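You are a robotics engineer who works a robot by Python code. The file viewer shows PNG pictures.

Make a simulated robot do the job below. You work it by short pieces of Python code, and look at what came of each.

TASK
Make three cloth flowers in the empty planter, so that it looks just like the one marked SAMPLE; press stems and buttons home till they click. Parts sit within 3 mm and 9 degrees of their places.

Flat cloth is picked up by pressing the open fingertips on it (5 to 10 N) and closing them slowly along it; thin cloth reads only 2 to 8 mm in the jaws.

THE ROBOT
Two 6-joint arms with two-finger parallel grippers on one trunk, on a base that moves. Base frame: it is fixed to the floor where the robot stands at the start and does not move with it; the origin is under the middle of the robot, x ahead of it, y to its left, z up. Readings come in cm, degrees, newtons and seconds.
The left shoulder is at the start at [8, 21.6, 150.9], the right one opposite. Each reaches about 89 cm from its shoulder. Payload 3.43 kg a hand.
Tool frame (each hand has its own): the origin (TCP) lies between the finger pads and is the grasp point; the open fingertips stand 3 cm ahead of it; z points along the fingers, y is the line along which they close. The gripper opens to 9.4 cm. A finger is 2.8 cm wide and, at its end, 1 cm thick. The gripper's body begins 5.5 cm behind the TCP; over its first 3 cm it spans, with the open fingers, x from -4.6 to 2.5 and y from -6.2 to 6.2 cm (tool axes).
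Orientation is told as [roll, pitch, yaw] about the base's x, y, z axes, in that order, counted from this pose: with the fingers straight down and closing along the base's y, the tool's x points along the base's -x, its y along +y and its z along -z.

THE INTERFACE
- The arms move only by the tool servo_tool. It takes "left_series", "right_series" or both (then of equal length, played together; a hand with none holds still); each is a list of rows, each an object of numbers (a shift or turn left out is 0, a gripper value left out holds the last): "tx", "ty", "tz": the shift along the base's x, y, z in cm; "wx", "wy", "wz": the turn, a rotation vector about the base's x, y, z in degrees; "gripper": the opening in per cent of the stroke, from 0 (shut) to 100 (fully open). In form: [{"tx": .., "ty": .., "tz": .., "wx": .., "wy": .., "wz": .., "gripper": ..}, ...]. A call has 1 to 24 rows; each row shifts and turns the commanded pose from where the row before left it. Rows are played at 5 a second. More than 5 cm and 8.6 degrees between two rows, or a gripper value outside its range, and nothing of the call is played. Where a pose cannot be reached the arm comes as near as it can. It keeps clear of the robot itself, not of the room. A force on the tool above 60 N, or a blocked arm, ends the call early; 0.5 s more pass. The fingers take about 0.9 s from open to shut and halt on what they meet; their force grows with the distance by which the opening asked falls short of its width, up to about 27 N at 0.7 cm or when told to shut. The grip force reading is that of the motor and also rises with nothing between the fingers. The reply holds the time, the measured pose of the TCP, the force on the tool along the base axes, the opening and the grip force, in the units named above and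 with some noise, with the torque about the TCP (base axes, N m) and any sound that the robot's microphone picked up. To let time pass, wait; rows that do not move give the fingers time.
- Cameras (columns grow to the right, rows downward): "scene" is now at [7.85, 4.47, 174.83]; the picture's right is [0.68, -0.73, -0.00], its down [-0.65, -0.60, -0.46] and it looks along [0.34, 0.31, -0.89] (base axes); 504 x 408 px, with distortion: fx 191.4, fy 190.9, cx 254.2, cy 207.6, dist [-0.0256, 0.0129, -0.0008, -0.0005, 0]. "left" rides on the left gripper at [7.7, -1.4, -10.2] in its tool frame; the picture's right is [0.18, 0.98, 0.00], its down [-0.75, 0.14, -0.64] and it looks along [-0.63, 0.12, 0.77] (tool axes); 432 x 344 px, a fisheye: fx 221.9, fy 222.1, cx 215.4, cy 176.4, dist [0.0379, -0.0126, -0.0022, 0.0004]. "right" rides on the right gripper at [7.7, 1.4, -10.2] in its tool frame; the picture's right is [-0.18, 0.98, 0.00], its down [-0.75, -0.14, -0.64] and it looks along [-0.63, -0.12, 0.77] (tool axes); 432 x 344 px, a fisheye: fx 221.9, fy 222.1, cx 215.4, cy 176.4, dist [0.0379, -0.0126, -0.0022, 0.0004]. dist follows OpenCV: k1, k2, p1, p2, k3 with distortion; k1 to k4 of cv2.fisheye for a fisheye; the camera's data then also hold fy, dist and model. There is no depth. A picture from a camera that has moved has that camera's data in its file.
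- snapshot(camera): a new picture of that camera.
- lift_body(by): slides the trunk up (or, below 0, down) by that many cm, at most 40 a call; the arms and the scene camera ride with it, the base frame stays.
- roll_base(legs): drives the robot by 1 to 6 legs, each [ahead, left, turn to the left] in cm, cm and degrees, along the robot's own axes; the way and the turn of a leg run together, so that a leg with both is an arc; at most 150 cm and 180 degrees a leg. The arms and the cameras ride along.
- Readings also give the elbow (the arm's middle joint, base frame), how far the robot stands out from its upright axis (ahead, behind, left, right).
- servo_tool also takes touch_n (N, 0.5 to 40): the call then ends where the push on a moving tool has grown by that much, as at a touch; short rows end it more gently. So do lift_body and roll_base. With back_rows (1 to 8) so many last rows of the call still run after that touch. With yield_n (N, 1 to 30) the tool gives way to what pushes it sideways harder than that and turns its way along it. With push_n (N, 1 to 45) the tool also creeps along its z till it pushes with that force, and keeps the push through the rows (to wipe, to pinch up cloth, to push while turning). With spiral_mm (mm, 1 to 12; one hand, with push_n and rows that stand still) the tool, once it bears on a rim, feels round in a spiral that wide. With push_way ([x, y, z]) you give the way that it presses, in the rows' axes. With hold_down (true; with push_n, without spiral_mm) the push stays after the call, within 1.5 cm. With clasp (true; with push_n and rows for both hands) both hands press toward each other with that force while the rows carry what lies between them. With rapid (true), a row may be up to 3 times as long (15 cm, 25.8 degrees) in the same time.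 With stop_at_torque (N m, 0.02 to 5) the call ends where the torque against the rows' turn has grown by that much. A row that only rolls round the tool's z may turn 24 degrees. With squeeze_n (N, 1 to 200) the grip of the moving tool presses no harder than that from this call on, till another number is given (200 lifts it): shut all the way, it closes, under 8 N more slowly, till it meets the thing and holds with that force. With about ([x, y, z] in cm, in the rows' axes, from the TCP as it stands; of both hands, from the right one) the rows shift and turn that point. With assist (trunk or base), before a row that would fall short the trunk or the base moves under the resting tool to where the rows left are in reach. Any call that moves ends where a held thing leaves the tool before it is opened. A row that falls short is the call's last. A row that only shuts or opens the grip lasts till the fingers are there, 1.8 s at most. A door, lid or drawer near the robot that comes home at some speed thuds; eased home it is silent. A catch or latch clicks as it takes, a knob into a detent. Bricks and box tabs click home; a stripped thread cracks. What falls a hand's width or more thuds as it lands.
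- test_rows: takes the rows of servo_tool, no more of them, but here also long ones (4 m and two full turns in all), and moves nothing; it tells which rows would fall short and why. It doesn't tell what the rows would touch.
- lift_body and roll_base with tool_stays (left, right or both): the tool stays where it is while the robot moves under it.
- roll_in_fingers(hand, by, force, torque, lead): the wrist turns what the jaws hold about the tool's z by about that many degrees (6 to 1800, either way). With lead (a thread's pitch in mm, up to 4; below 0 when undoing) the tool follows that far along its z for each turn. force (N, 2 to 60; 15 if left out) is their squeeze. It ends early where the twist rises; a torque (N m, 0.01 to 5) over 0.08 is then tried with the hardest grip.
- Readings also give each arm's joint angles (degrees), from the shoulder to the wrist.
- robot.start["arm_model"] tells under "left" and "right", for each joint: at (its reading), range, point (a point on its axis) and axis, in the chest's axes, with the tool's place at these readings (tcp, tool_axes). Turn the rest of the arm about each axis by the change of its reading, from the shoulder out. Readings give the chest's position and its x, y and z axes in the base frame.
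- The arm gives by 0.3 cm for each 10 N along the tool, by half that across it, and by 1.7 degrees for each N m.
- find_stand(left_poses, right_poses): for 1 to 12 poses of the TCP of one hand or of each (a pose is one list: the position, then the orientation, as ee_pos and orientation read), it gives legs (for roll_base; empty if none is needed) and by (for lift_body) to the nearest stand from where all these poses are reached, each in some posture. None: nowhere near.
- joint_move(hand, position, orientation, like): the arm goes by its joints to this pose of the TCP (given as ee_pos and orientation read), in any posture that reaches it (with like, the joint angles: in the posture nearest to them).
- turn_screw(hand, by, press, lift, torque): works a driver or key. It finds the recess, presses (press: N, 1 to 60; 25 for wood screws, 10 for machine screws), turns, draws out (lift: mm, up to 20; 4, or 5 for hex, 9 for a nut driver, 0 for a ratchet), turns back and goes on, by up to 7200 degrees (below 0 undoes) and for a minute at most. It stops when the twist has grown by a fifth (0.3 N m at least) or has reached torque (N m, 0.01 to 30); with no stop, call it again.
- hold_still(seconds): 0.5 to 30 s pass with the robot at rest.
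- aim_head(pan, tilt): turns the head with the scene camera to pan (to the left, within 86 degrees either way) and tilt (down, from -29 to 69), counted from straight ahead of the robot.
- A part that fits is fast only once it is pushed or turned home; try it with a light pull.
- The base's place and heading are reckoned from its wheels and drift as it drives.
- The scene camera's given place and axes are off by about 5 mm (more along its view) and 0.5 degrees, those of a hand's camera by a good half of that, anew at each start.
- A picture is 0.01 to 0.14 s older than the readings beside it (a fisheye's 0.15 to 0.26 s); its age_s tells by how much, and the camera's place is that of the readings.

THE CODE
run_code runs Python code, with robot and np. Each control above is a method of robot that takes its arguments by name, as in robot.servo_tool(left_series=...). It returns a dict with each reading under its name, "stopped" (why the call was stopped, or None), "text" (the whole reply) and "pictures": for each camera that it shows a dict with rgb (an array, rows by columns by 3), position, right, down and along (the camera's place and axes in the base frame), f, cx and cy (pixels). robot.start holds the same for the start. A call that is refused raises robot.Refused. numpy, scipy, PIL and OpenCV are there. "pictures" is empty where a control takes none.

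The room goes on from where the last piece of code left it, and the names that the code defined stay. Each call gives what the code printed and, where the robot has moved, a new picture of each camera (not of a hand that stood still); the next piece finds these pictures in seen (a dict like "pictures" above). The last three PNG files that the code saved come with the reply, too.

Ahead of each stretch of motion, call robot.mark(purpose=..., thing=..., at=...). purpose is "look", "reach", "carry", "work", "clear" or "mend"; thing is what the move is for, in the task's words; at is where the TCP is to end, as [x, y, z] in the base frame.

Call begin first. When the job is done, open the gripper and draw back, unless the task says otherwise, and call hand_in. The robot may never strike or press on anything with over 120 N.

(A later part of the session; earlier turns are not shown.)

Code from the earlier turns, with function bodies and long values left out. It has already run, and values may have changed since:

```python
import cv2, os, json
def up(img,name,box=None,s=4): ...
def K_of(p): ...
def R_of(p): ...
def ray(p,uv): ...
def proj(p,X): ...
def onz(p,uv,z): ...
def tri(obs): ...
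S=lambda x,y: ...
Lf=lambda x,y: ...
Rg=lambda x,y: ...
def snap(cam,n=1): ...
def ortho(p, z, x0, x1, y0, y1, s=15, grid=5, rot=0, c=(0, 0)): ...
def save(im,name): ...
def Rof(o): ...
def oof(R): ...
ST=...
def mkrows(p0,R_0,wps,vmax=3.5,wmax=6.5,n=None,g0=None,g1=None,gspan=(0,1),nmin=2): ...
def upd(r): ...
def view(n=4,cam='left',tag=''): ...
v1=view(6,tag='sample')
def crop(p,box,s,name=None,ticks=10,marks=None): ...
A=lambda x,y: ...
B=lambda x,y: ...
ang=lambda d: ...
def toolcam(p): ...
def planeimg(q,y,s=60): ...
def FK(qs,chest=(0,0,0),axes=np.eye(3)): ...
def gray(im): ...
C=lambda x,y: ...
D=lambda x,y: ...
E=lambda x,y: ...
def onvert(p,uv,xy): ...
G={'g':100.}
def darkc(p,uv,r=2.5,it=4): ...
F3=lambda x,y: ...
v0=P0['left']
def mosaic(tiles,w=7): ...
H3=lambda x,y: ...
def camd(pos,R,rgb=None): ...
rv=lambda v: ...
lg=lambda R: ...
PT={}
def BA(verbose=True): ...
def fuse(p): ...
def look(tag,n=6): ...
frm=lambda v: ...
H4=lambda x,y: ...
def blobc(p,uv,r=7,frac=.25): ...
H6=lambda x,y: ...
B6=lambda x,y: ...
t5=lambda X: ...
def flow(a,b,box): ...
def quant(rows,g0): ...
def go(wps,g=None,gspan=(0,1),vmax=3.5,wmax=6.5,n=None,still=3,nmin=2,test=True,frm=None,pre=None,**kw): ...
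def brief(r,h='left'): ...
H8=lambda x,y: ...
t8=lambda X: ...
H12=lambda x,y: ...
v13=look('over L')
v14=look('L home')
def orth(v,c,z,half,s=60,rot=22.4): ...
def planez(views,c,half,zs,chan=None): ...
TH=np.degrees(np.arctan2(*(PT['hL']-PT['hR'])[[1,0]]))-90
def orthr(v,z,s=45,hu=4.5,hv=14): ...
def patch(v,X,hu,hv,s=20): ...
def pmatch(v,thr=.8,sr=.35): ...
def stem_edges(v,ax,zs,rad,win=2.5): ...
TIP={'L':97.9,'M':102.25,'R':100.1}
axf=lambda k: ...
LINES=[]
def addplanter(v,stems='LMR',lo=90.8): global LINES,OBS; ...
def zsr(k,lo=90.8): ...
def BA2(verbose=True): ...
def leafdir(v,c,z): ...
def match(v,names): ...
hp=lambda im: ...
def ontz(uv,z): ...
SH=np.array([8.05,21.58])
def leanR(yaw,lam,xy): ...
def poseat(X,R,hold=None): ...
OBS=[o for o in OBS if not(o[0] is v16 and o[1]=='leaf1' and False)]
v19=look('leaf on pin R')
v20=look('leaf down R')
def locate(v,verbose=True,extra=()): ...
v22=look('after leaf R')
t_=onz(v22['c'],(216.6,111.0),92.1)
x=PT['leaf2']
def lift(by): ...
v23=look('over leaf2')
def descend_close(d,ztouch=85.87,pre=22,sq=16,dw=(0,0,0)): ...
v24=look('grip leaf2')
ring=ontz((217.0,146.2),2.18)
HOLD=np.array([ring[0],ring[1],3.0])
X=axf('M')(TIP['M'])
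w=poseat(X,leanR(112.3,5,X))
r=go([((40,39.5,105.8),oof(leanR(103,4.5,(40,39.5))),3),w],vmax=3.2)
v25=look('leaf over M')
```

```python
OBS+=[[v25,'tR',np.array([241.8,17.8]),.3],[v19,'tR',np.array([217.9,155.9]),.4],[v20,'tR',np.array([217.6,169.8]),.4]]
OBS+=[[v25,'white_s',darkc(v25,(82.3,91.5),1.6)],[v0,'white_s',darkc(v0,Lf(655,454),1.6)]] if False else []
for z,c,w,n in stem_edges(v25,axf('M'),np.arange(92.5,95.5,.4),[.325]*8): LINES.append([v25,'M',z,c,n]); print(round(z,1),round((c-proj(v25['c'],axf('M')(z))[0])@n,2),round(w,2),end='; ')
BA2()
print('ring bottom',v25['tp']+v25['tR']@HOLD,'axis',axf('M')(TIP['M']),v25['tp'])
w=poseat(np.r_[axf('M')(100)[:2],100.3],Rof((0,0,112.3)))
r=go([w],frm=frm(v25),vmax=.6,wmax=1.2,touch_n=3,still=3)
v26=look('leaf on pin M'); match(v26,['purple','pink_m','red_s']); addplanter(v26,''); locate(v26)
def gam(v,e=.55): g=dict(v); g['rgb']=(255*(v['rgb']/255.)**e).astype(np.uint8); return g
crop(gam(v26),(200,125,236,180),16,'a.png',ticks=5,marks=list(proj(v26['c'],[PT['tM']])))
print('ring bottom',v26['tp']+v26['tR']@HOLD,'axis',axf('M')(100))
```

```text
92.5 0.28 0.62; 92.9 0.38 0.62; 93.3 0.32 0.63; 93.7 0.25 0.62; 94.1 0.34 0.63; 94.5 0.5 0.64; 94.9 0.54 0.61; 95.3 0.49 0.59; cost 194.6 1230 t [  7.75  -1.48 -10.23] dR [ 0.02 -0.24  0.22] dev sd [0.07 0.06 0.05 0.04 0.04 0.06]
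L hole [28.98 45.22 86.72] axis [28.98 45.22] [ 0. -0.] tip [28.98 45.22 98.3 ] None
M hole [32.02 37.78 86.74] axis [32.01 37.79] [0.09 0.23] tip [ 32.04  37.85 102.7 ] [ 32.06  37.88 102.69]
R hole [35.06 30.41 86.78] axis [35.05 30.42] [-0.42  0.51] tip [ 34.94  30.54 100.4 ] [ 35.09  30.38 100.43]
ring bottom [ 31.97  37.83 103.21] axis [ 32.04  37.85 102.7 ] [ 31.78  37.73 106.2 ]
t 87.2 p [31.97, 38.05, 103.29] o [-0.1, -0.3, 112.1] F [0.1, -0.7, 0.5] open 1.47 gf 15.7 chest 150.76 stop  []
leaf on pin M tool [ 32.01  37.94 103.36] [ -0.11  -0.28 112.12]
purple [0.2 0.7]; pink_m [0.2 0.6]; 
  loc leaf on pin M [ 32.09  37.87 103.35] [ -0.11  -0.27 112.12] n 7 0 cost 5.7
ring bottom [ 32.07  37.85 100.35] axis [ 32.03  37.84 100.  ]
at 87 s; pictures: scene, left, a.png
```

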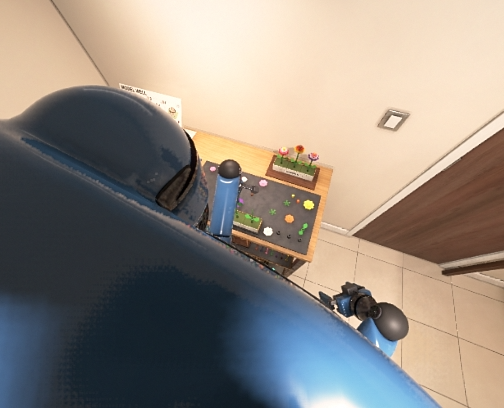

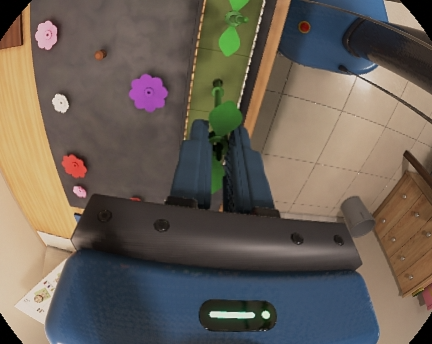

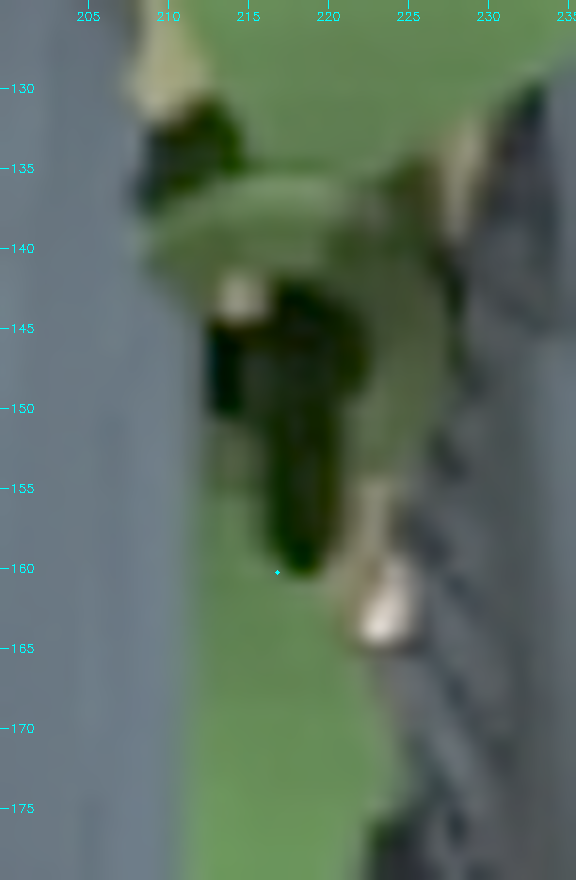

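```python
tp=ontz((218.4,159.7),v26['tp'][2]-102.69); print(tp); d=v26['tR']@np.r_[tp[:2]-HOLD[:2],0]; print(d)
dz=v26['tp'][2]-97.7
rows=[dict(tx=float(d[0]),ty=float(d[1]),tz=-.4,wz=.2)]+[dict(tz=-.4)]*4+[dict(tz=-(dz-2)/8)]*8
r=upd(robot.servo_tool(left_series=rows,touch_n=4)); brief(r)
r=upd(robot.hold_still(seconds=.5)); brief(r)
v27=look('leaf down M'); match(v27,['purple','pink_m']); addplanter(v27,''); locate(v27); crop(gam(v27),(170,60,270,215),6,'a.png')
```

```text
[0.04 0.1  0.66]
[-0.06 -0.04 -0.  ]
t 90.2 p [32.1, 37.88, 97.65] o [-0.1, -0.3, 112.1] F [-0.8, 0.1, -0.3] open 1.46 gf 16.0 chest 150.76 stop  []
t 90.7 p [32.1, 37.88, 97.65] o [-0.1, -0.3, 112.1] F [-0.4, -0.5, -0.2] open 1.46 gf 15.4 chest 150.76 stop  []
leaf down M tool [32.08 37.87 97.62] [ -0.11  -0.29 112.07]
purple [-0.5 -0.1]; pink_m [-0.1 -0.1]; 
  loc leaf down M [32.05 37.86 97.64] [ -0.11  -0.29 112.08] n 7 0 cost 3.2
at 91 s; pictures: scene, left, a.png
```

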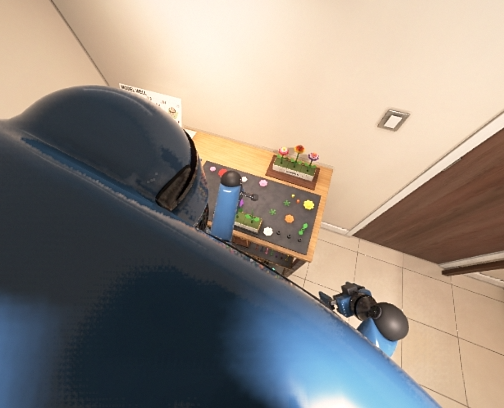

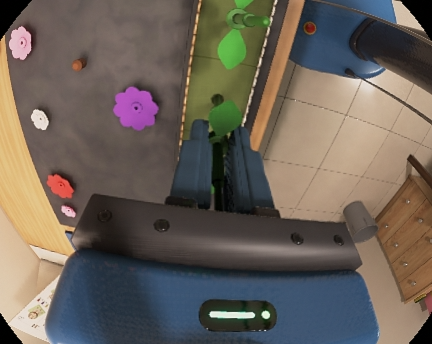

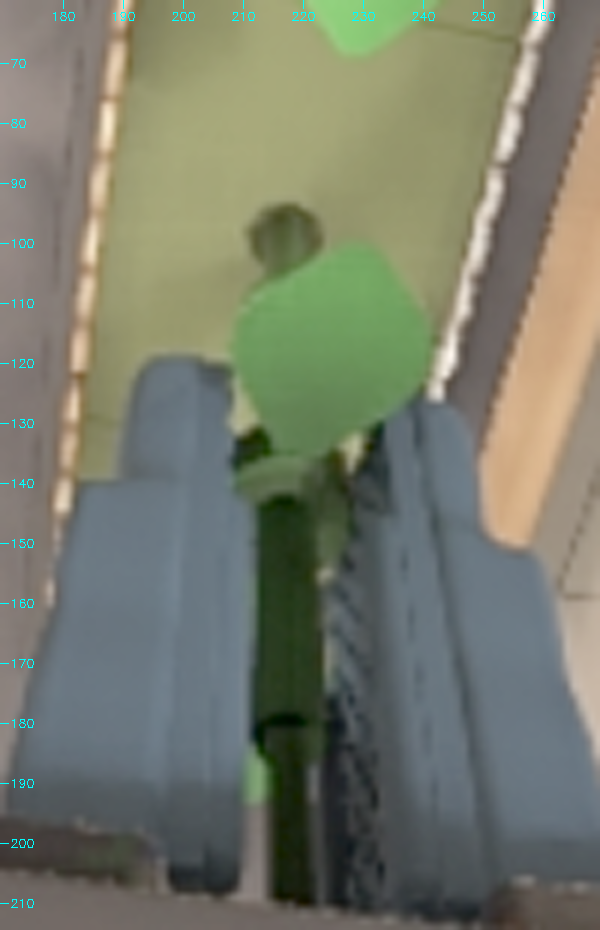

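```python
OBS+=[[v27,'tR',np.array([266.5,22.3]),1.]] if False else []
robot.mark(purpose='clear',thing='leaf pair',at=[33.4,34.6,101])
r=upd(robot.servo_tool(left_series=[dict(gripper=30),dict(gripper=30)])); G['g']=30; brief(r)
r=go([((33.4,34.5,101),(0,0,112.3))],frm=frm(v27),vmax=1.7)
v28=look('after leaf M'); match(v28,['purple','pink_m','calyx1']); addplanter(v28,''); locate(v28); crop(v28,(150,20,290,215),6,'a.png')
crop(v27,(215,0,285,50),14,'b.png',marks=list(proj(v27['c'],[PT['tR'],axf('R')(96.7),axf('R')(91)])))
```

```text
t 91.6 p [32.11, 37.88, 97.62] o [-0.1, -0.3, 112.6] F [-1.0, 0.6, 0.4] open 2.85 gf 0.0 chest 150.76 stop  []
t 93.3 p [33.51, 34.45, 101.05] o [0.2, 0.3, 112.7] F [-0.6, 0.2, 0.4] open 2.85 gf 0.1 chest 150.76 stop  []
after leaf M tool [ 33.47  34.44 101.01] [  0.22   0.31 112.69]
purple [-0.3 -0.8]; pink_m [-0.4 -0.5]; 
  loc after leaf M [ 33.41  34.51 101.02] [  0.23   0.3  112.69] n 10 0 cost 5.8
at 93 s; pictures: scene, left, a.png, b.png
```

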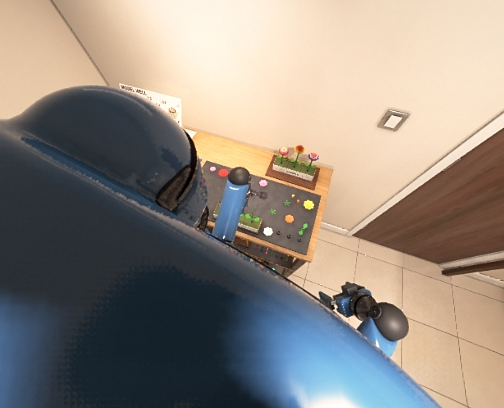

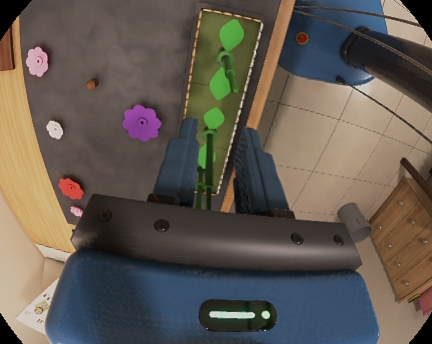

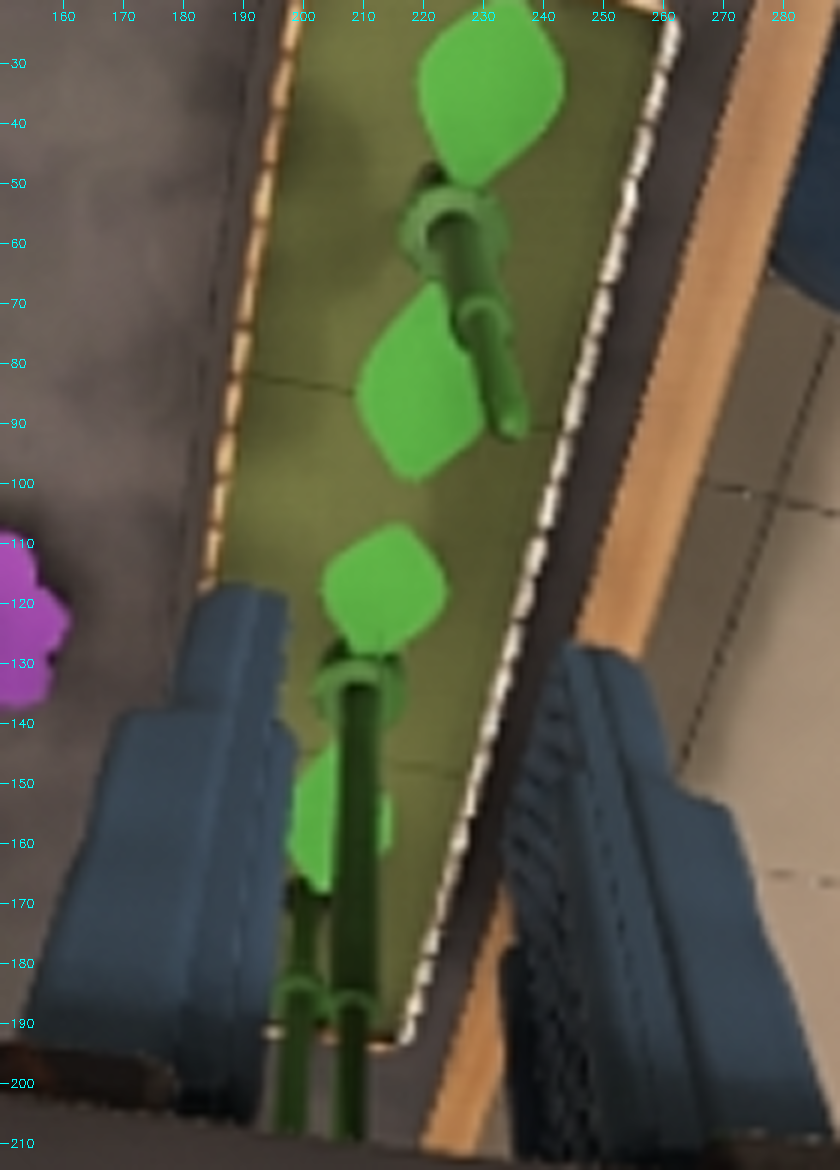

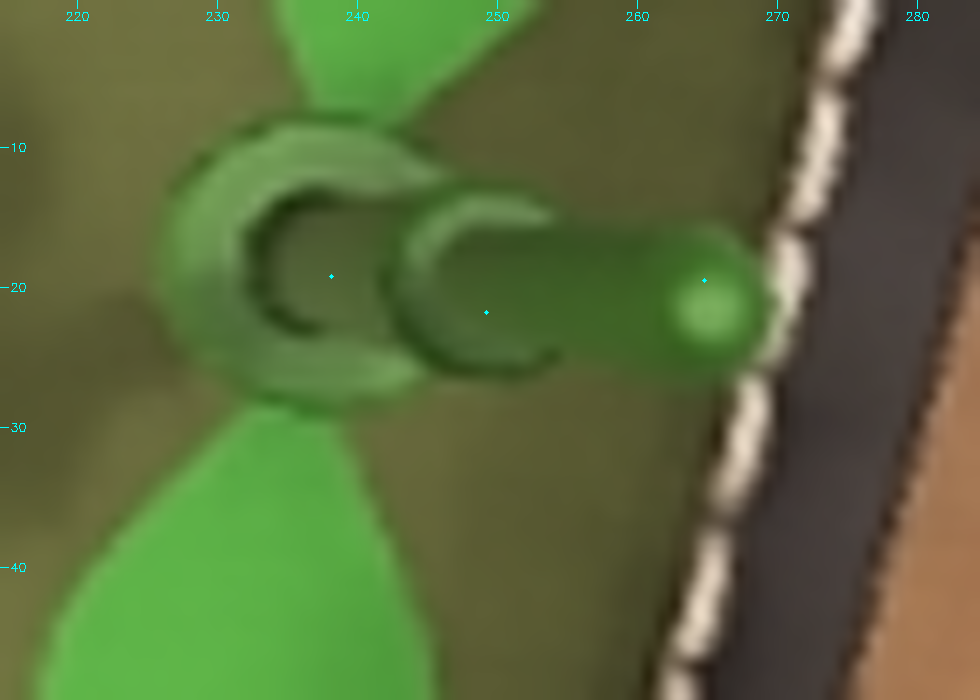

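```python
print('ring',onvert(v28['c'],(209.4,136.0),axf('M')(91)))
t_=onz(v28['c'],(215.6,106.8),92.1); print('tip',t_,ang(axf('M')(91)-t_))
OBS+=[[v27,'tR',np.array([265.1,21.5]),.3],[v28,'tR',np.array([234.8,91.2]),.3],[v26,'tM',np.array([218.4,159.7]),.4]]
LINES=[l for l in LINES if not(l[1]=='R' and (l[0] is v13 or l[0] is v14))]
for z,x in [(96.7,(249.4,19.9))]:
    LINES+=[[v27,'R',z,np.array(x),np.array([0,1.])]]*3
for z,c,w,n in stem_edges(v28,axf('R'),np.arange(97.3,99.9,.4),[.195]*7): LINES.append([v28,'R',z,c,n])
for z,c,w,n in stem_edges(v28,axf('M'),np.r_[np.arange(97.2,98.3,.3),np.arange(99.6,100.6,.3)],[.325]*4+[.195]*4): LINES.append([v28,'M',z,c,n])
BA2()
x=PT['leaf3']; print(x)
robot.mark(purpose='reach',thing='leaf pair',at=[x[0],x[1],88.3])
r=go([((41,37.4,101),(0,0,108),2.5),((49,17,97),(0,0,35),4),((x[0],x[1],88.3),(0,0,6.2))],frm=frm(v28),vmax=3.5,wmax=7.3)
v29=look('over leaf3'); match(v29,['leaf3','orange','yellow','calyx2','calyx1','Ch','Bh','Ah']); locate(v29); crop(v29,(60,10,400,215),4,'a.png')
```

```text
ring [32.04 37.82 91.18]
tip [33.48 34.44 92.1 ] 113.4418804160137
cost 217.8 1310 t [  7.77  -1.5  -10.25] dR [-0.02 -0.3   0.22] dev sd [0.08 0.07 0.05 0.04 0.04 0.07]
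L hole [28.99 45.21 86.76] axis [28.99 45.21] [0. 0.] tip [28.99 45.21 98.3 ] None
M hole [32.02 37.78 86.76] axis [32.02 37.78] [0.01 0.14] tip [ 32.02  37.82 102.7 ] [ 32.04  37.84 102.72]
R hole [35.07 30.4  86.8 ] axis [35.06 30.4 ] [0.   0.17] tip [ 35.06  30.44 100.4 ] [ 35.06  30.4  100.41]
[50.52  9.63 83.73]
t 97.6 p [50.36, 9.61, 88.17] o [-0.2, -0.3, 6.3] F [-0.2, 0.1, -0.4] open 2.85 gf 0.1 chest 150.76 stop  []
over leaf3 tool [50.36  9.62 88.21] [-0.22 -0.26  6.29]
leaf3 [ 0.4 -0.6]; orange [ 1.3 -0.4]; calyx1 [ 0.9 -0.4]; Ch [ 2.  -0.9]; Bh [ 1.1 -0.8]; Ah [ 0.8 -0.5]; 
  loc over leaf3 [50.44  9.57 88.21] [-0.24 -0.25  6.28] n 6 0 cost 8.4
at 98 s; pictures: scene, left, a.png
```

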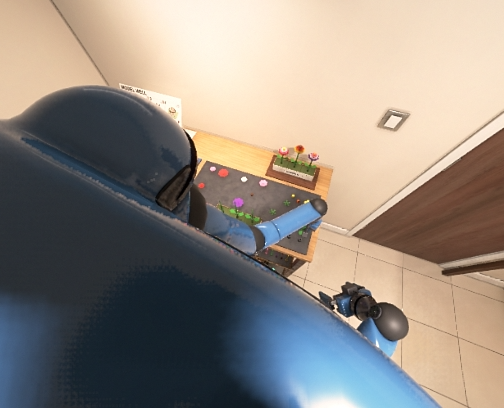

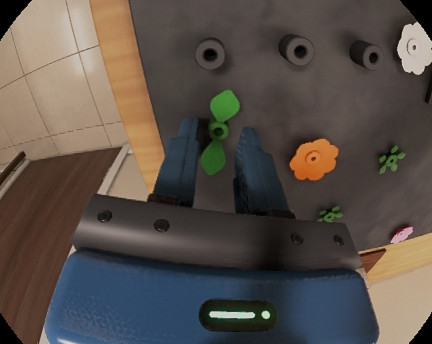

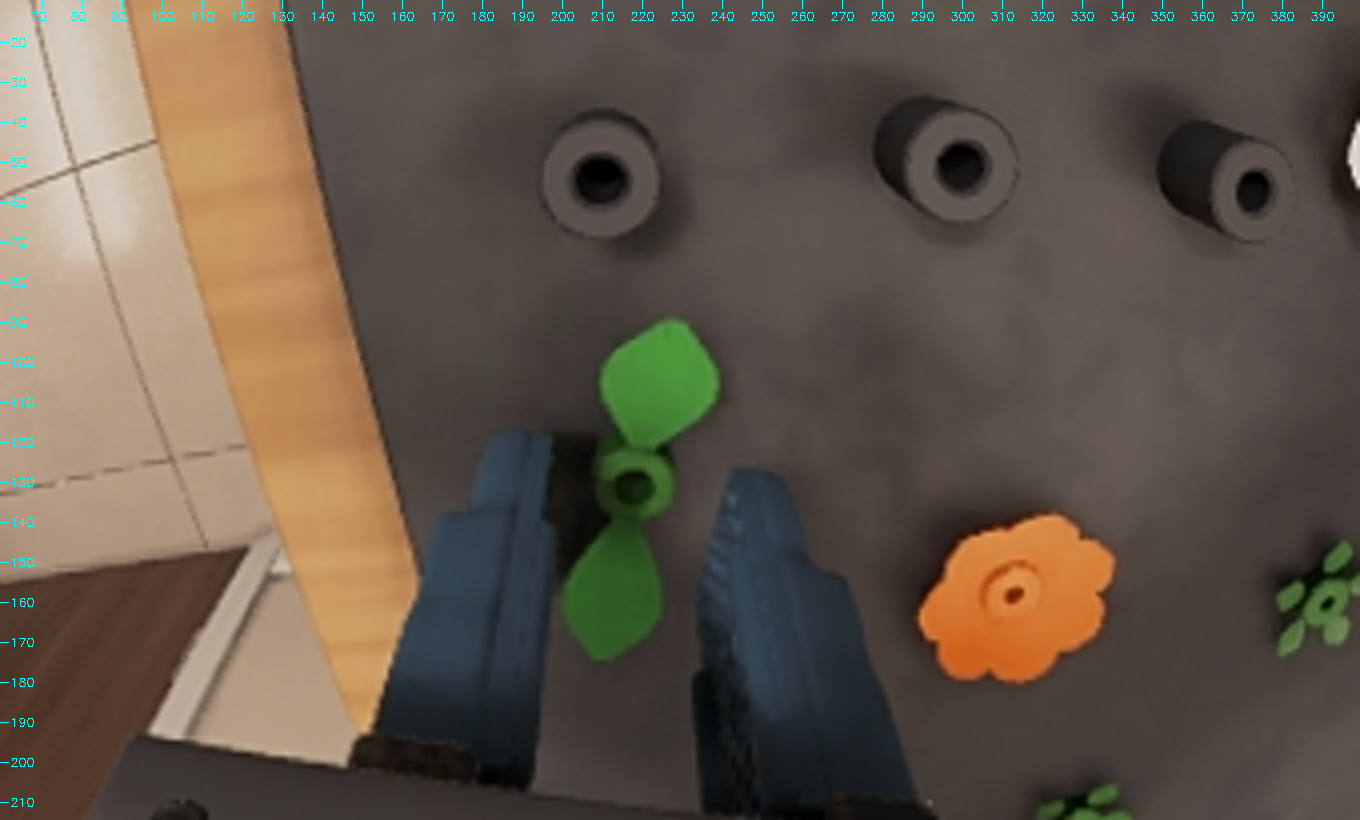

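```python
r=descend_close(PT['leaf3']-v29['tp'],dw=(.2,.25,0))
v30=look('grip leaf3'); crop(gam(v30),(170,90,270,200),8,'a.png')
```

```text
t 99.9 p [50.6, 9.78, 85.9] o [0.0, 0.1, 6.3] F [-0.1, -0.1, 1.5] open 2.85 gf 0.0 chest 150.76 stop stopped in row 8 (left hand): the force on the tool changed by as much as was asked; the c []
t 101.7 p [50.63, 9.78, 85.92] o [0.1, 0.1, 6.3] F [-0.3, 0.4, -0.1] open 1.48 gf 15.6 chest 150.76 stop  []
grip leaf3 tool [50.63  9.7  85.87] [0.12 0.09 6.29]
at 102 s; pictures: scene, left, a.png
```

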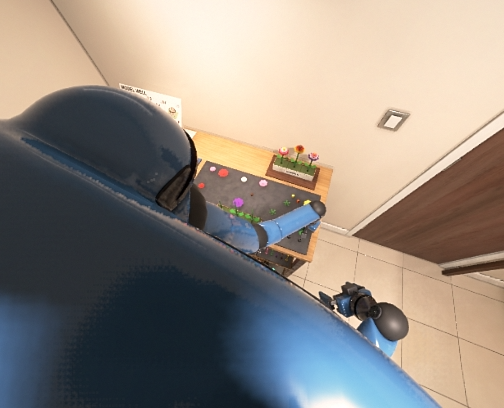

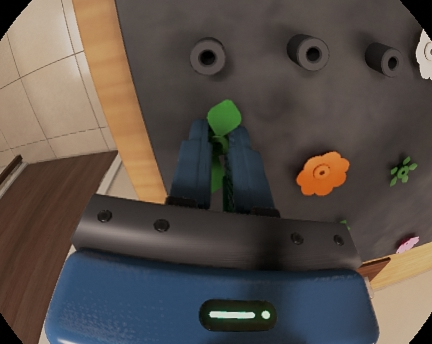

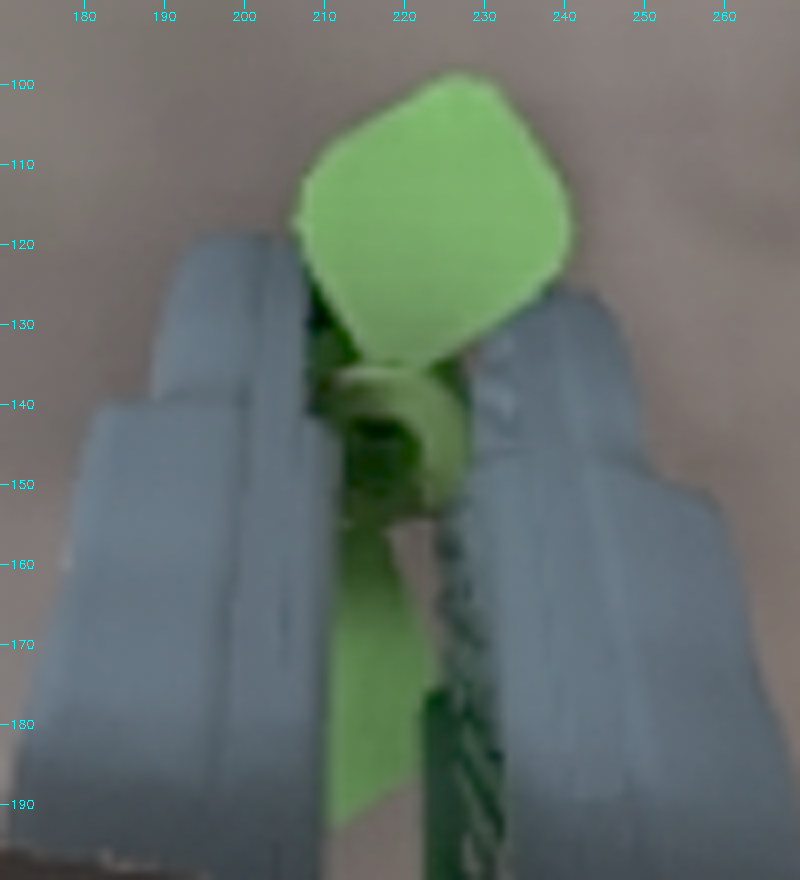

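```python
ring=ontz((216.8,145.9),2.15); HOLD=np.array([ring[0],ring[1],3.0]); print(HOLD)
TIP.update(L=98.2)
X=axf('L')(TIP['L']); X[2]+=.6
w=poseat(X,Rof((0,0,-67.5)))
robot.mark(purpose='carry',thing='leaf pair',at=[29,45.2,94.3])
r=go([((50.3,10.5,91),(0,0,4),3),((44,36,100.5),(0,0,-40),6),((35.5,47.3,102),(0,0,-63),3),w],frm=frm(v30),vmax=3.5)
v31=look('leaf over L'); match(v31,['purple','pink_m','calyx1','calyx3','orange','white_m','calyx2']); addplanter(v31,'')
for z,c,w_,n in stem_edges(v31,axf('L'),np.arange(91.3,93,.3),[.325]*6): LINES.append([v31,'L',z,c,n]); print(round(z,1),round((c-proj(v31['c'],axf('L')(z))[0])@n,2),round(w_,2),end='; ')
locate(v31); BA2(); crop(v31,(120,0,340,215),5,'a.png')
print('ring bottom',v31['tp']+v31['tR']@HOLD,'axis',axf('L')(TIP['L']))
```

```text
[ 0.07 -0.    3.  ]
t 106.0 p [28.88, 45.13, 101.91] o [0.1, -0.1, -67.6] F [0.0, -0.5, -0.2] open 1.48 gf 15.9 chest 150.76 stop  []
leaf over L tool [ 28.91  45.04 101.96] [  0.05  -0.1  -67.63]
purple [0.1 0.1]; pink_m [0.1 0.2]; 
91.6 0.6 0.67; 91.9 0.29 0.57;   loc leaf over L [ 28.89  45.06 101.97] [  0.03  -0.1  -67.63] n 6 2 cost 8.4
cost 229.7 1360 t [  7.76  -1.5  -10.24] dR [-0.02 -0.3   0.24] dev sd [0.07 0.07 0.05 0.04 0.04 0.06]
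L hole [28.99 45.19 86.77] axis [28.97 45.18] [-0.22 -0.15] tip [28.93 45.15 98.2 ] None
M hole [32.03 37.78 86.76] axis [32.02 37.78] [0.01 0.14] tip [ 32.02  37.82 102.7 ] [ 32.05  37.84 102.7 ]
R hole [35.07 30.41 86.8 ] axis [35.06 30.4 ] [0.   0.17] tip [ 35.06  30.44 100.4 ] [ 35.06  30.41 100.4 ]
ring bottom [28.86 45.11 98.98] axis [28.93 45.15 98.2 ]
at 106 s; pictures: scene, left, a.png
```

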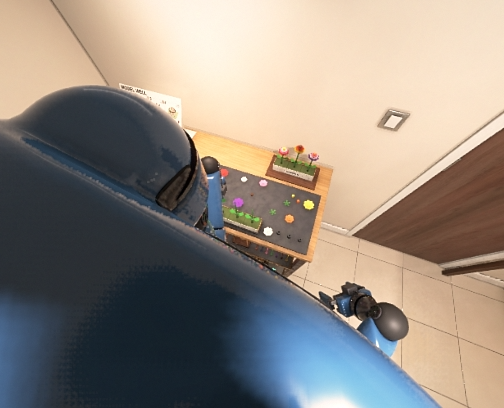

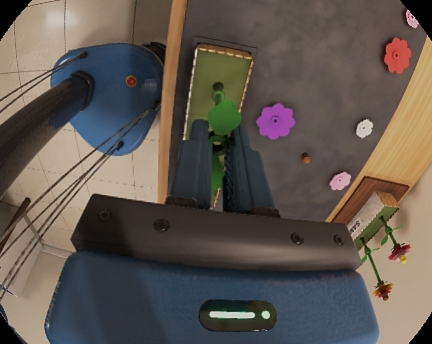

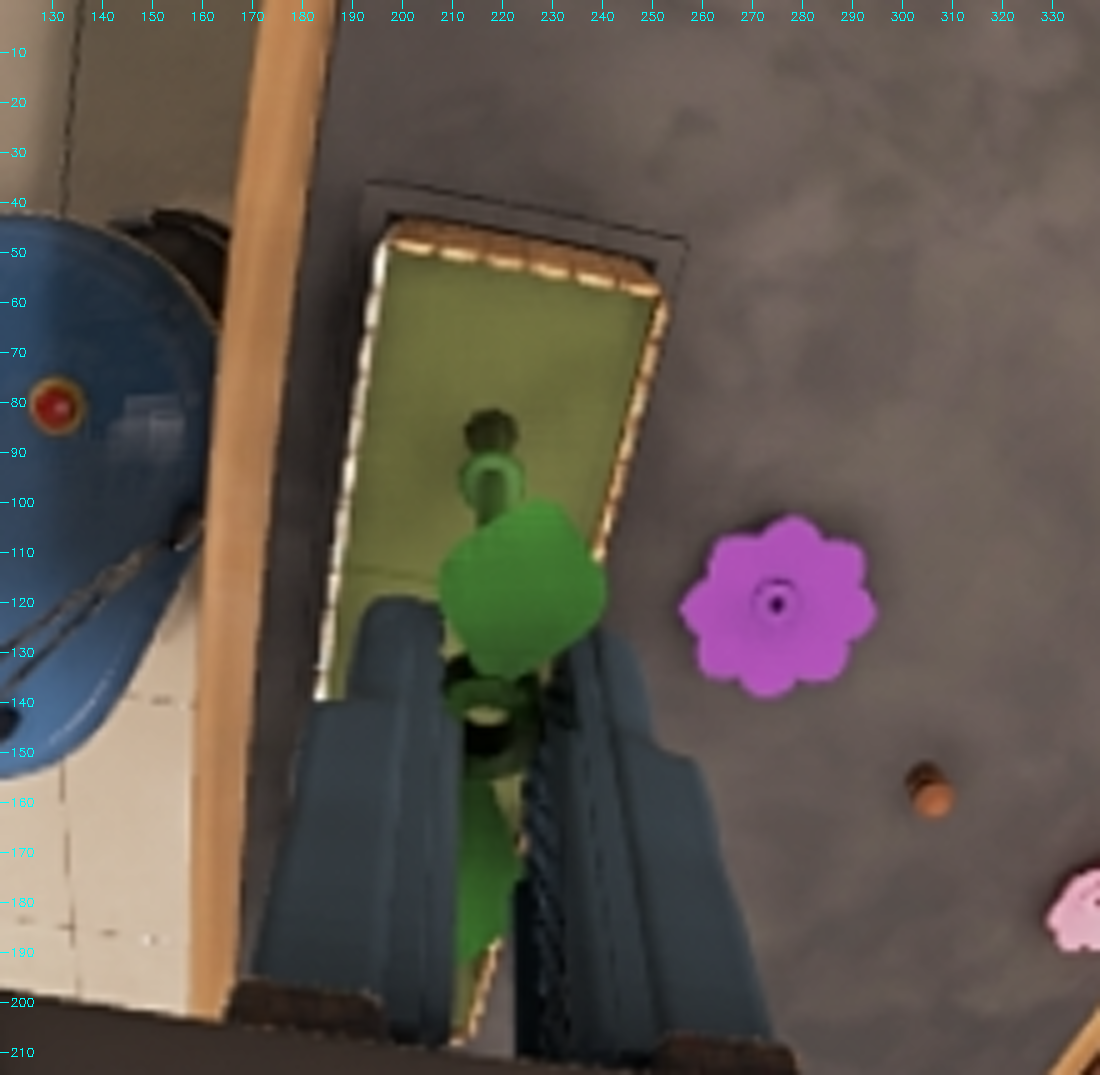

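```python
w=poseat((28.98,45.19,96.0),Rof((0,0,-67.6)))
rows=[dict(tx=.11,ty=.08,tz=-.3)]+[dict(tz=-.53)]*5+[dict(tx=0)]*3
r=upd(robot.servo_tool(left_series=rows,touch_n=3)); brief(r)
v32=look('leaf on pin L'); match(v32,['purple','pink_m']); addplanter(v32,''); locate(v32)
crop(gam(v32),(200,125,236,180),16,'a.png',ticks=5,marks=list(proj(v32['c'],[(28.98,45.19,98.2)])))
print('ring bottom',v32['tp']+v32['tR']@HOLD)
```

```text
t 108.0 p [29.13, 45.33, 99.07] o [0.1, -0.1, -67.6] F [-0.1, -0.1, -0.4] open 1.48 gf 15.9 chest 150.76 stop  []
leaf on pin L tool [29.21 45.26 99.03] [  0.04  -0.11 -67.56]
purple [ 0.3 -0.5]; 
  loc leaf on pin L [29.19 45.22 99.09] [  0.04  -0.12 -67.56] n 11 0 cost 6.9
ring bottom [29.17 45.28 96.08]
at 108 s; pictures: scene, left, a.png
```

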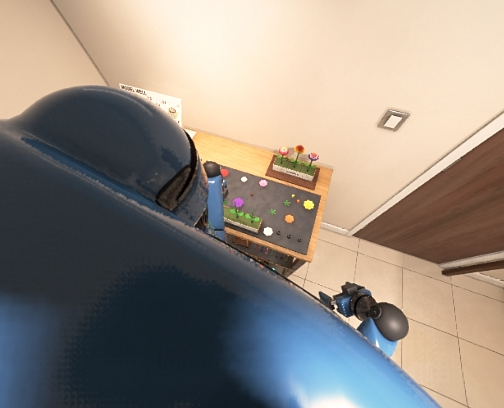

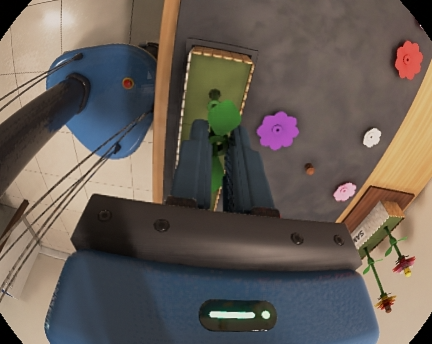

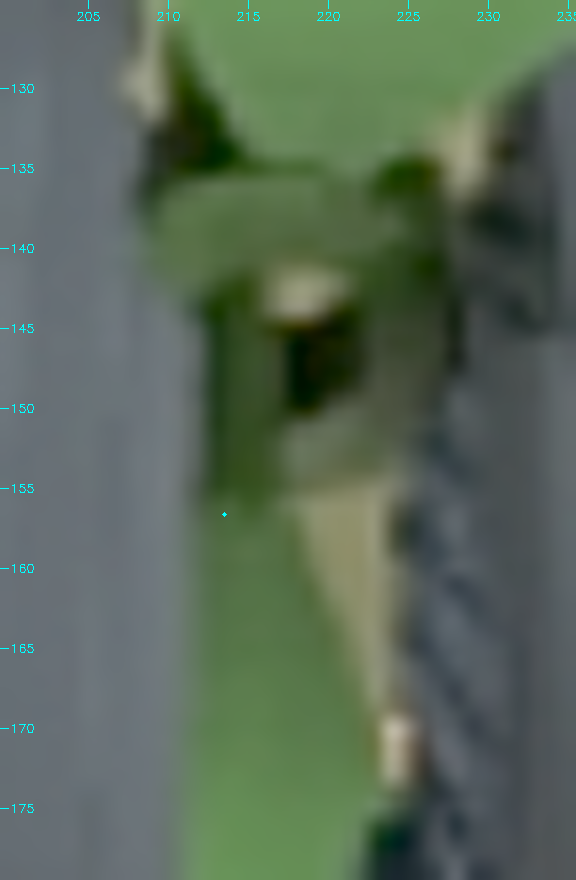

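```python
rows=[dict(tx=-.14,ty=-.06,tz=-.3)]+[dict(tz=-.4)]*4+[dict(tz=-.48)]*6
r=upd(robot.servo_tool(left_series=rows,touch_n=4)); brief(r)
r=upd(robot.hold_still(seconds=.5)); brief(r)
v33=look('leaf down L'); match(v33,['purple','pink_m']); addplanter(v33,''); locate(v33); crop(gam(v33),(170,60,270,215),6,'a.png')
```

```text
t 110.7 p [28.81, 45.21, 94.04] o [0.1, -0.1, -67.5] F [-0.3, -0.4, 0.1] open 1.47 gf 15.5 chest 150.76 stop  []
t 111.2 p [28.81, 45.21, 94.05] o [0.1, -0.1, -67.6] F [-0.5, -0.3, -0.6] open 1.47 gf 15.3 chest 150.76 stop  []
leaf down L tool [28.93 45.24 94.06] [  0.07  -0.12 -67.52]
purple [ 0.1 -1.2]; 
  loc leaf down L [28.95 45.16 94.17] [  0.06  -0.13 -67.53] n 7 0 cost 8.8
at 111 s; pictures: scene, left, a.png
```

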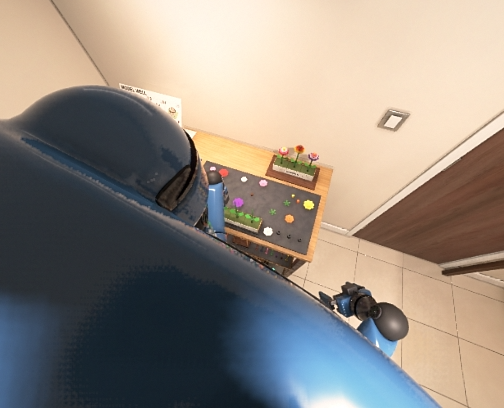

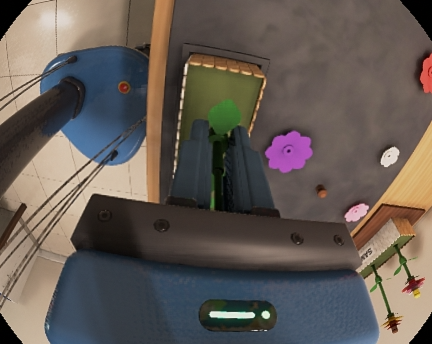

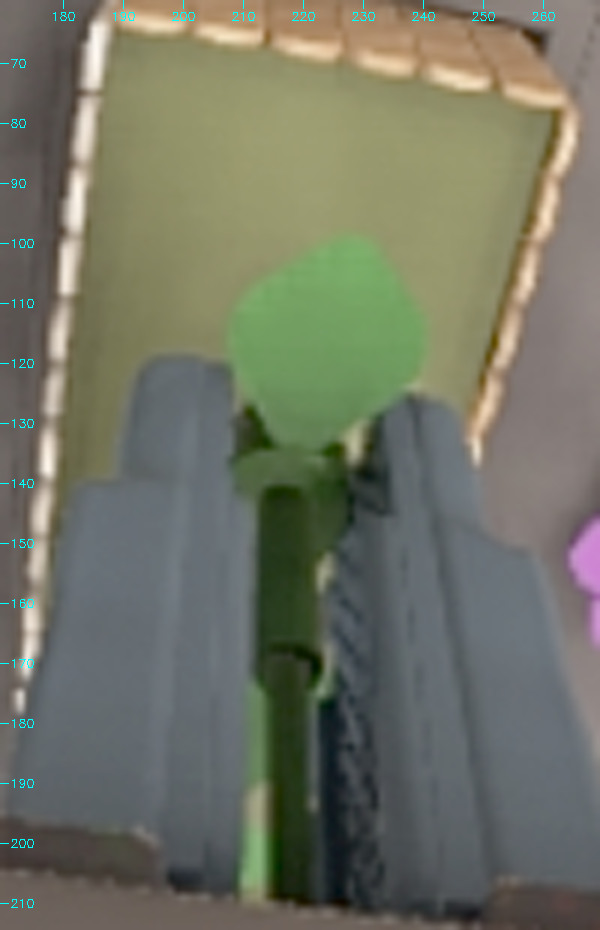

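```python
robot.mark(purpose='clear',thing='leaf pair',at=[27.2,49.4,100.5])
r=upd(robot.servo_tool(left_series=[dict(gripper=30),dict(gripper=30)])); G['g']=30; brief(r)
r=go([((28.2,47,98),(0,0,-67.5),1.5),((27.2,49.4,100.5),(0,0,-67.5))],frm=frm(v33),vmax=2.2)
v34=look('after leaf L'); match(v34,['purple','pink_m','calyx3','red_s']); addplanter(v34,''); locate(v34); crop(v34,(150,60,290,215),6,'a.png')
crop(v34,(300,0,432,310),4,'b.png')
```

```text
t 112.2 p [28.94, 45.21, 94.19] o [0.1, -0.1, -67.6] F [0.6, 0.4, 0.6] open 2.87 gf 0.1 chest 150.76 stop  []
t 114.1 p [27.05, 49.37, 100.48] o [-0.2, 0.3, -67.6] F [-0.1, 0.1, -0.3] open 2.87 gf 0.1 chest 150.76 stop  []
after leaf L tool [ 27.05  49.26 100.53] [ -0.16   0.32 -67.59]
purple [-1.8  1.2]; 
  loc after leaf L [ 27.11  49.37 100.6 ] [ -0.14   0.33 -67.56] n 10 0 cost 26.3
at 114 s; pictures: scene, left, a.png, b.png
```

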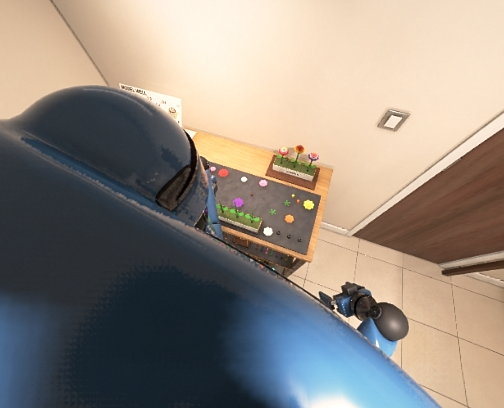

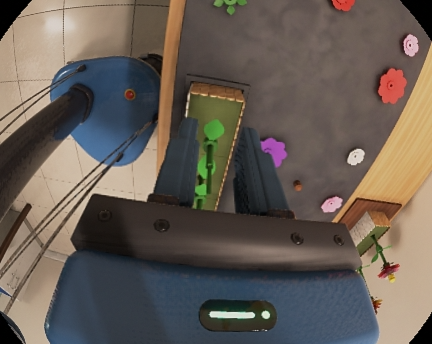

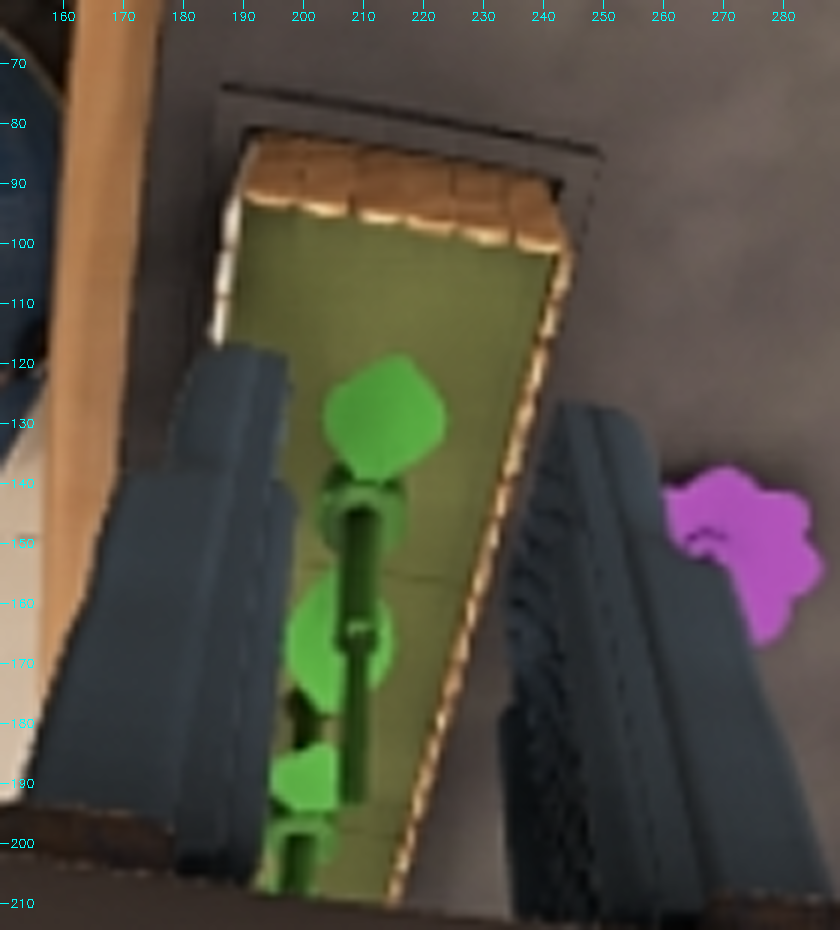

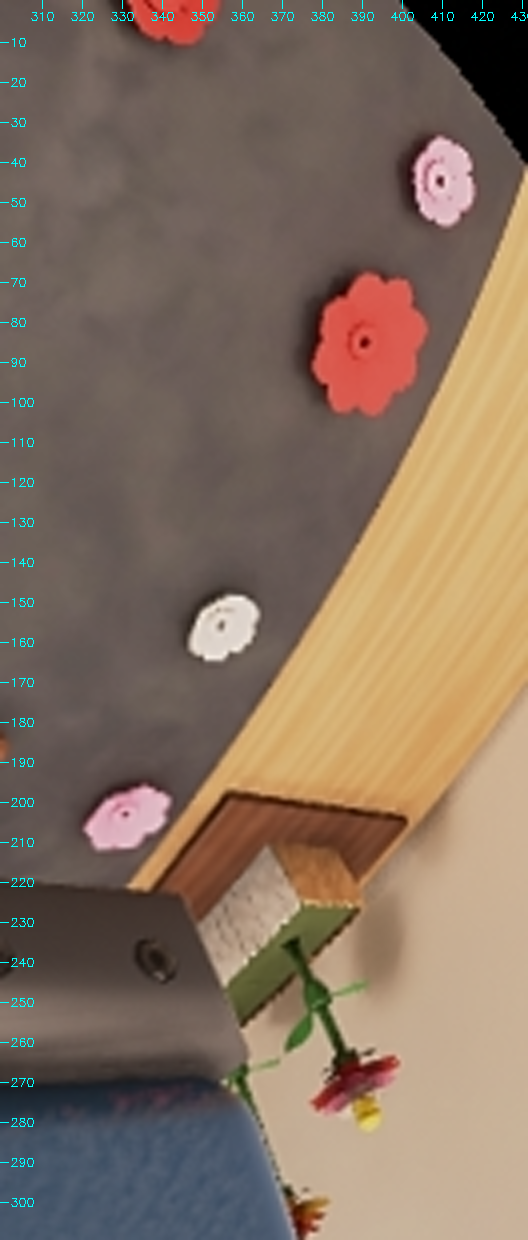

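```python
OBS=[o for o in OBS if not(o[0] is v34 and o[1]=='purple')]
OBS+=[[v34,'pink_s',darkc(v34,(409.4,44.7),2)],[v0,'pink_s',darkc(v0,Lf(986,405),1.8)],[v34,'red_b',darkc(v34,(390.5,85),2)],[v34,'white_s',darkc(v34,(354.6,155.7),1.5)]]
for n in ['pink_s']: PT[n]=tri([(o[0]['c'],o[2]) for o in OBS if o[1]==n])[0]
PT['red_b']=onz(v34['c'],OBS[-2][2],83.4); PT['white_s']=onz(v34['c'],OBS[-1][2],83.4)
for v in [v25,v26,v27,v28,v31,v32,v33]: match(v,['red_b','white_s','pink_s'])
OBS+=[[v34,'pink_m',darkc(v34,(330.6,203),1.4)]]
locate(v34); fuse(v1); BA2()
t_=onz(v34['c'],(215.4,118.8),92.1); print('L leaf dir',ang(t_-axf('L')(91)),'ring',onvert(v34['c'],(209.8,146.5),PT['hL']),'shoulder',onvert(v34['c'],(209,165.6),PT['hL']),'tip',onvert(v34['c'],(208.4,193.2),PT['hL']))
for n in ['calyx1','calyx2','calyx3','purple','yellow','red_b','white_m','orange','pink_m','white_s','red_s','pink_s','bbtn','obtn','ybtn']: print(n,PT[n],round(np.linalg.norm(PT[n][:2]-SH),1))
save(np.hstack([crop(v32,(355,225,425,320),7),crop(v33,(360,235,430,335),7)[:665]]),'a.png')
fuse(v1)
SM={}
for k,a in [('L',A(1131,253)),('M',A(767,166)),('R',A(387,111))]: SM[k]=onz(v1['c'],a,86.77); print(k,SM[k])
print([onvert(v1['c'],a,SM[k]) for k,a in [('L',A(1153,368)),('M',A(757,276)),('R',A(337,217))]])
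print([onvert(v1['c'],a,SM[k]) for k,a in [('L',A(1196,655)),('M',A(713,765)),('R',A(205,580))]])
```

```text
red_b [0.8 0. ]; white_s [0.7 0.6]; pink_s [0.8 0.1]; 
red_b [ 0.3 -0.3]; white_s [0.4 0.1]; 
red_b [ 0.  -0.2]; white_s [ 0.2 -0. ]; 
red_b [ 0.2 -0.2]; white_s [0.5 0.1]; 
red_b [-0.1  0.5]; white_s [-0.3  0.1]; pink_s [ 2.4 -1.9]; 
red_b [0.1 0.4]; white_s [-0.1  0.3]; pink_s [ 0.3 -1.6]; 
white_s [-0.1  0.2]; 
  loc after leaf L [ 27.11  49.34 100.59] [ -0.15   0.31 -67.57] n 13 0 cost 19.3
cost 272.9 1490 t [  7.77  -1.49 -10.22] dR [-0.   -0.34  0.22] dev sd [0.07 0.06 0.06 0.04 0.04 0.09]
L hole [28.99 45.2  86.74] axis [28.97 45.19] [-0.22 -0.15] tip [28.92 45.16 98.2 ] None
M hole [32.02 37.8  86.73] axis [32.02 37.79] [-0.04  0.14] tip [ 32.01  37.83 102.7 ] [ 32.03  37.85 102.68]
R hole [35.06 30.42 86.77] axis [35.05 30.41] [-0.01  0.13] tip [ 35.05  30.44 100.4 ] [ 35.06  30.41 100.37]
L leaf dir 113.27218999503647 ring [28.96 45.19 91.21] shoulder [28.96 45.19 94.51] tip [29.   45.21 98.14]
calyx1 [47.78 27.38 83.46] 40.1
calyx2 [57.11 25.26 83.46] 49.2
calyx3 [22.69 58.78 83.48] 40.0
purple [39.22 44.77 83.43] 38.9
yellow [64.28 15.8  83.41] 56.5
red_b [47.36 65.32 83.43] 58.8
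white_m [37.69 21.92 83.43] 29.6
orange [50.56 18.4  83.46] 42.6
pink_m [58.04 43.24 83.41] 54.5
white_s [52.42 53.17 83.46] 54.5
red_s [32.71 67.83 83.39] 52.4
pink_s [45.12 72.2  83.38] 62.7
bbtn [47.99 42.78 83.89] 45.2
obtn [62.13 21.39 84.02] 54.1
ybtn [62.83 25.53 84.07] 54.9
L [74.56 43.63 86.77]
M [77.6  36.25 86.77]
R [80.6  28.87 86.77]
[array([74.54, 43.64, 90.98]), array([77.59, 36.26, 91.  ]), array([80.61, 28.81, 91.05])]
[array([74.53, 43.65, 98.84]), array([ 77.56,  36.31, 103.15]), array([ 80.6 ,  28.93, 100.92])]
at 114 s; pictures: a.png
```

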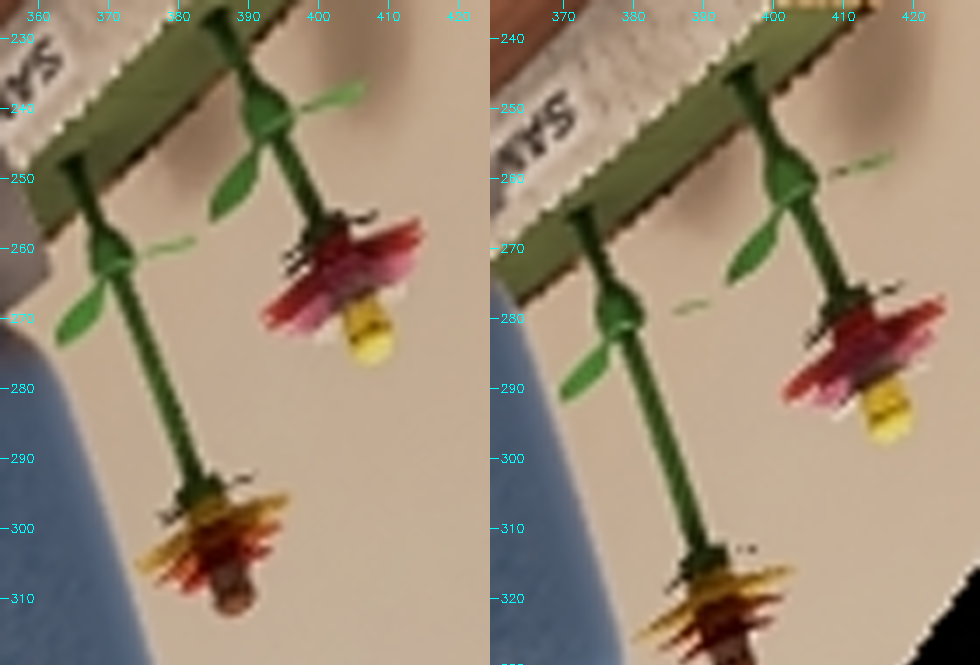

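```python
SHZ={'L':94.5,'M':99.0,'R':96.72}
def draw_ang(im,half,s,rads,rot=TH):
    c=im.shape[0]/2
    for r_ in rads: cv2.circle(im,(int(c),int(c)),int(r_*s),(0,255,255),1)
    for a in range(0,360,30):
        x=np.cos(np.radians(a)); y=np.sin(np.radians(a)); R_=half-.25
        cv2.putText(im,str(a),(int(c-y*R_*s)-10,int(c-x*R_*s)+4),0,.35,(0,0,255),1)
    return im
tiles=[]
for k in 'LMR':
    for dz,rad in [(1.8,2.9),(2.45,2.35),(2.9,1.8)]:
        im=orth(v1,SM[k],SHZ[k]-.1+dz,3.6,58,rot=TH); tiles.append(draw_ang(im,3.6,58,[rad]))
save(mosaic(tiles,3),'a.png')
```

```text
at 114 s; pictures: a.png
```

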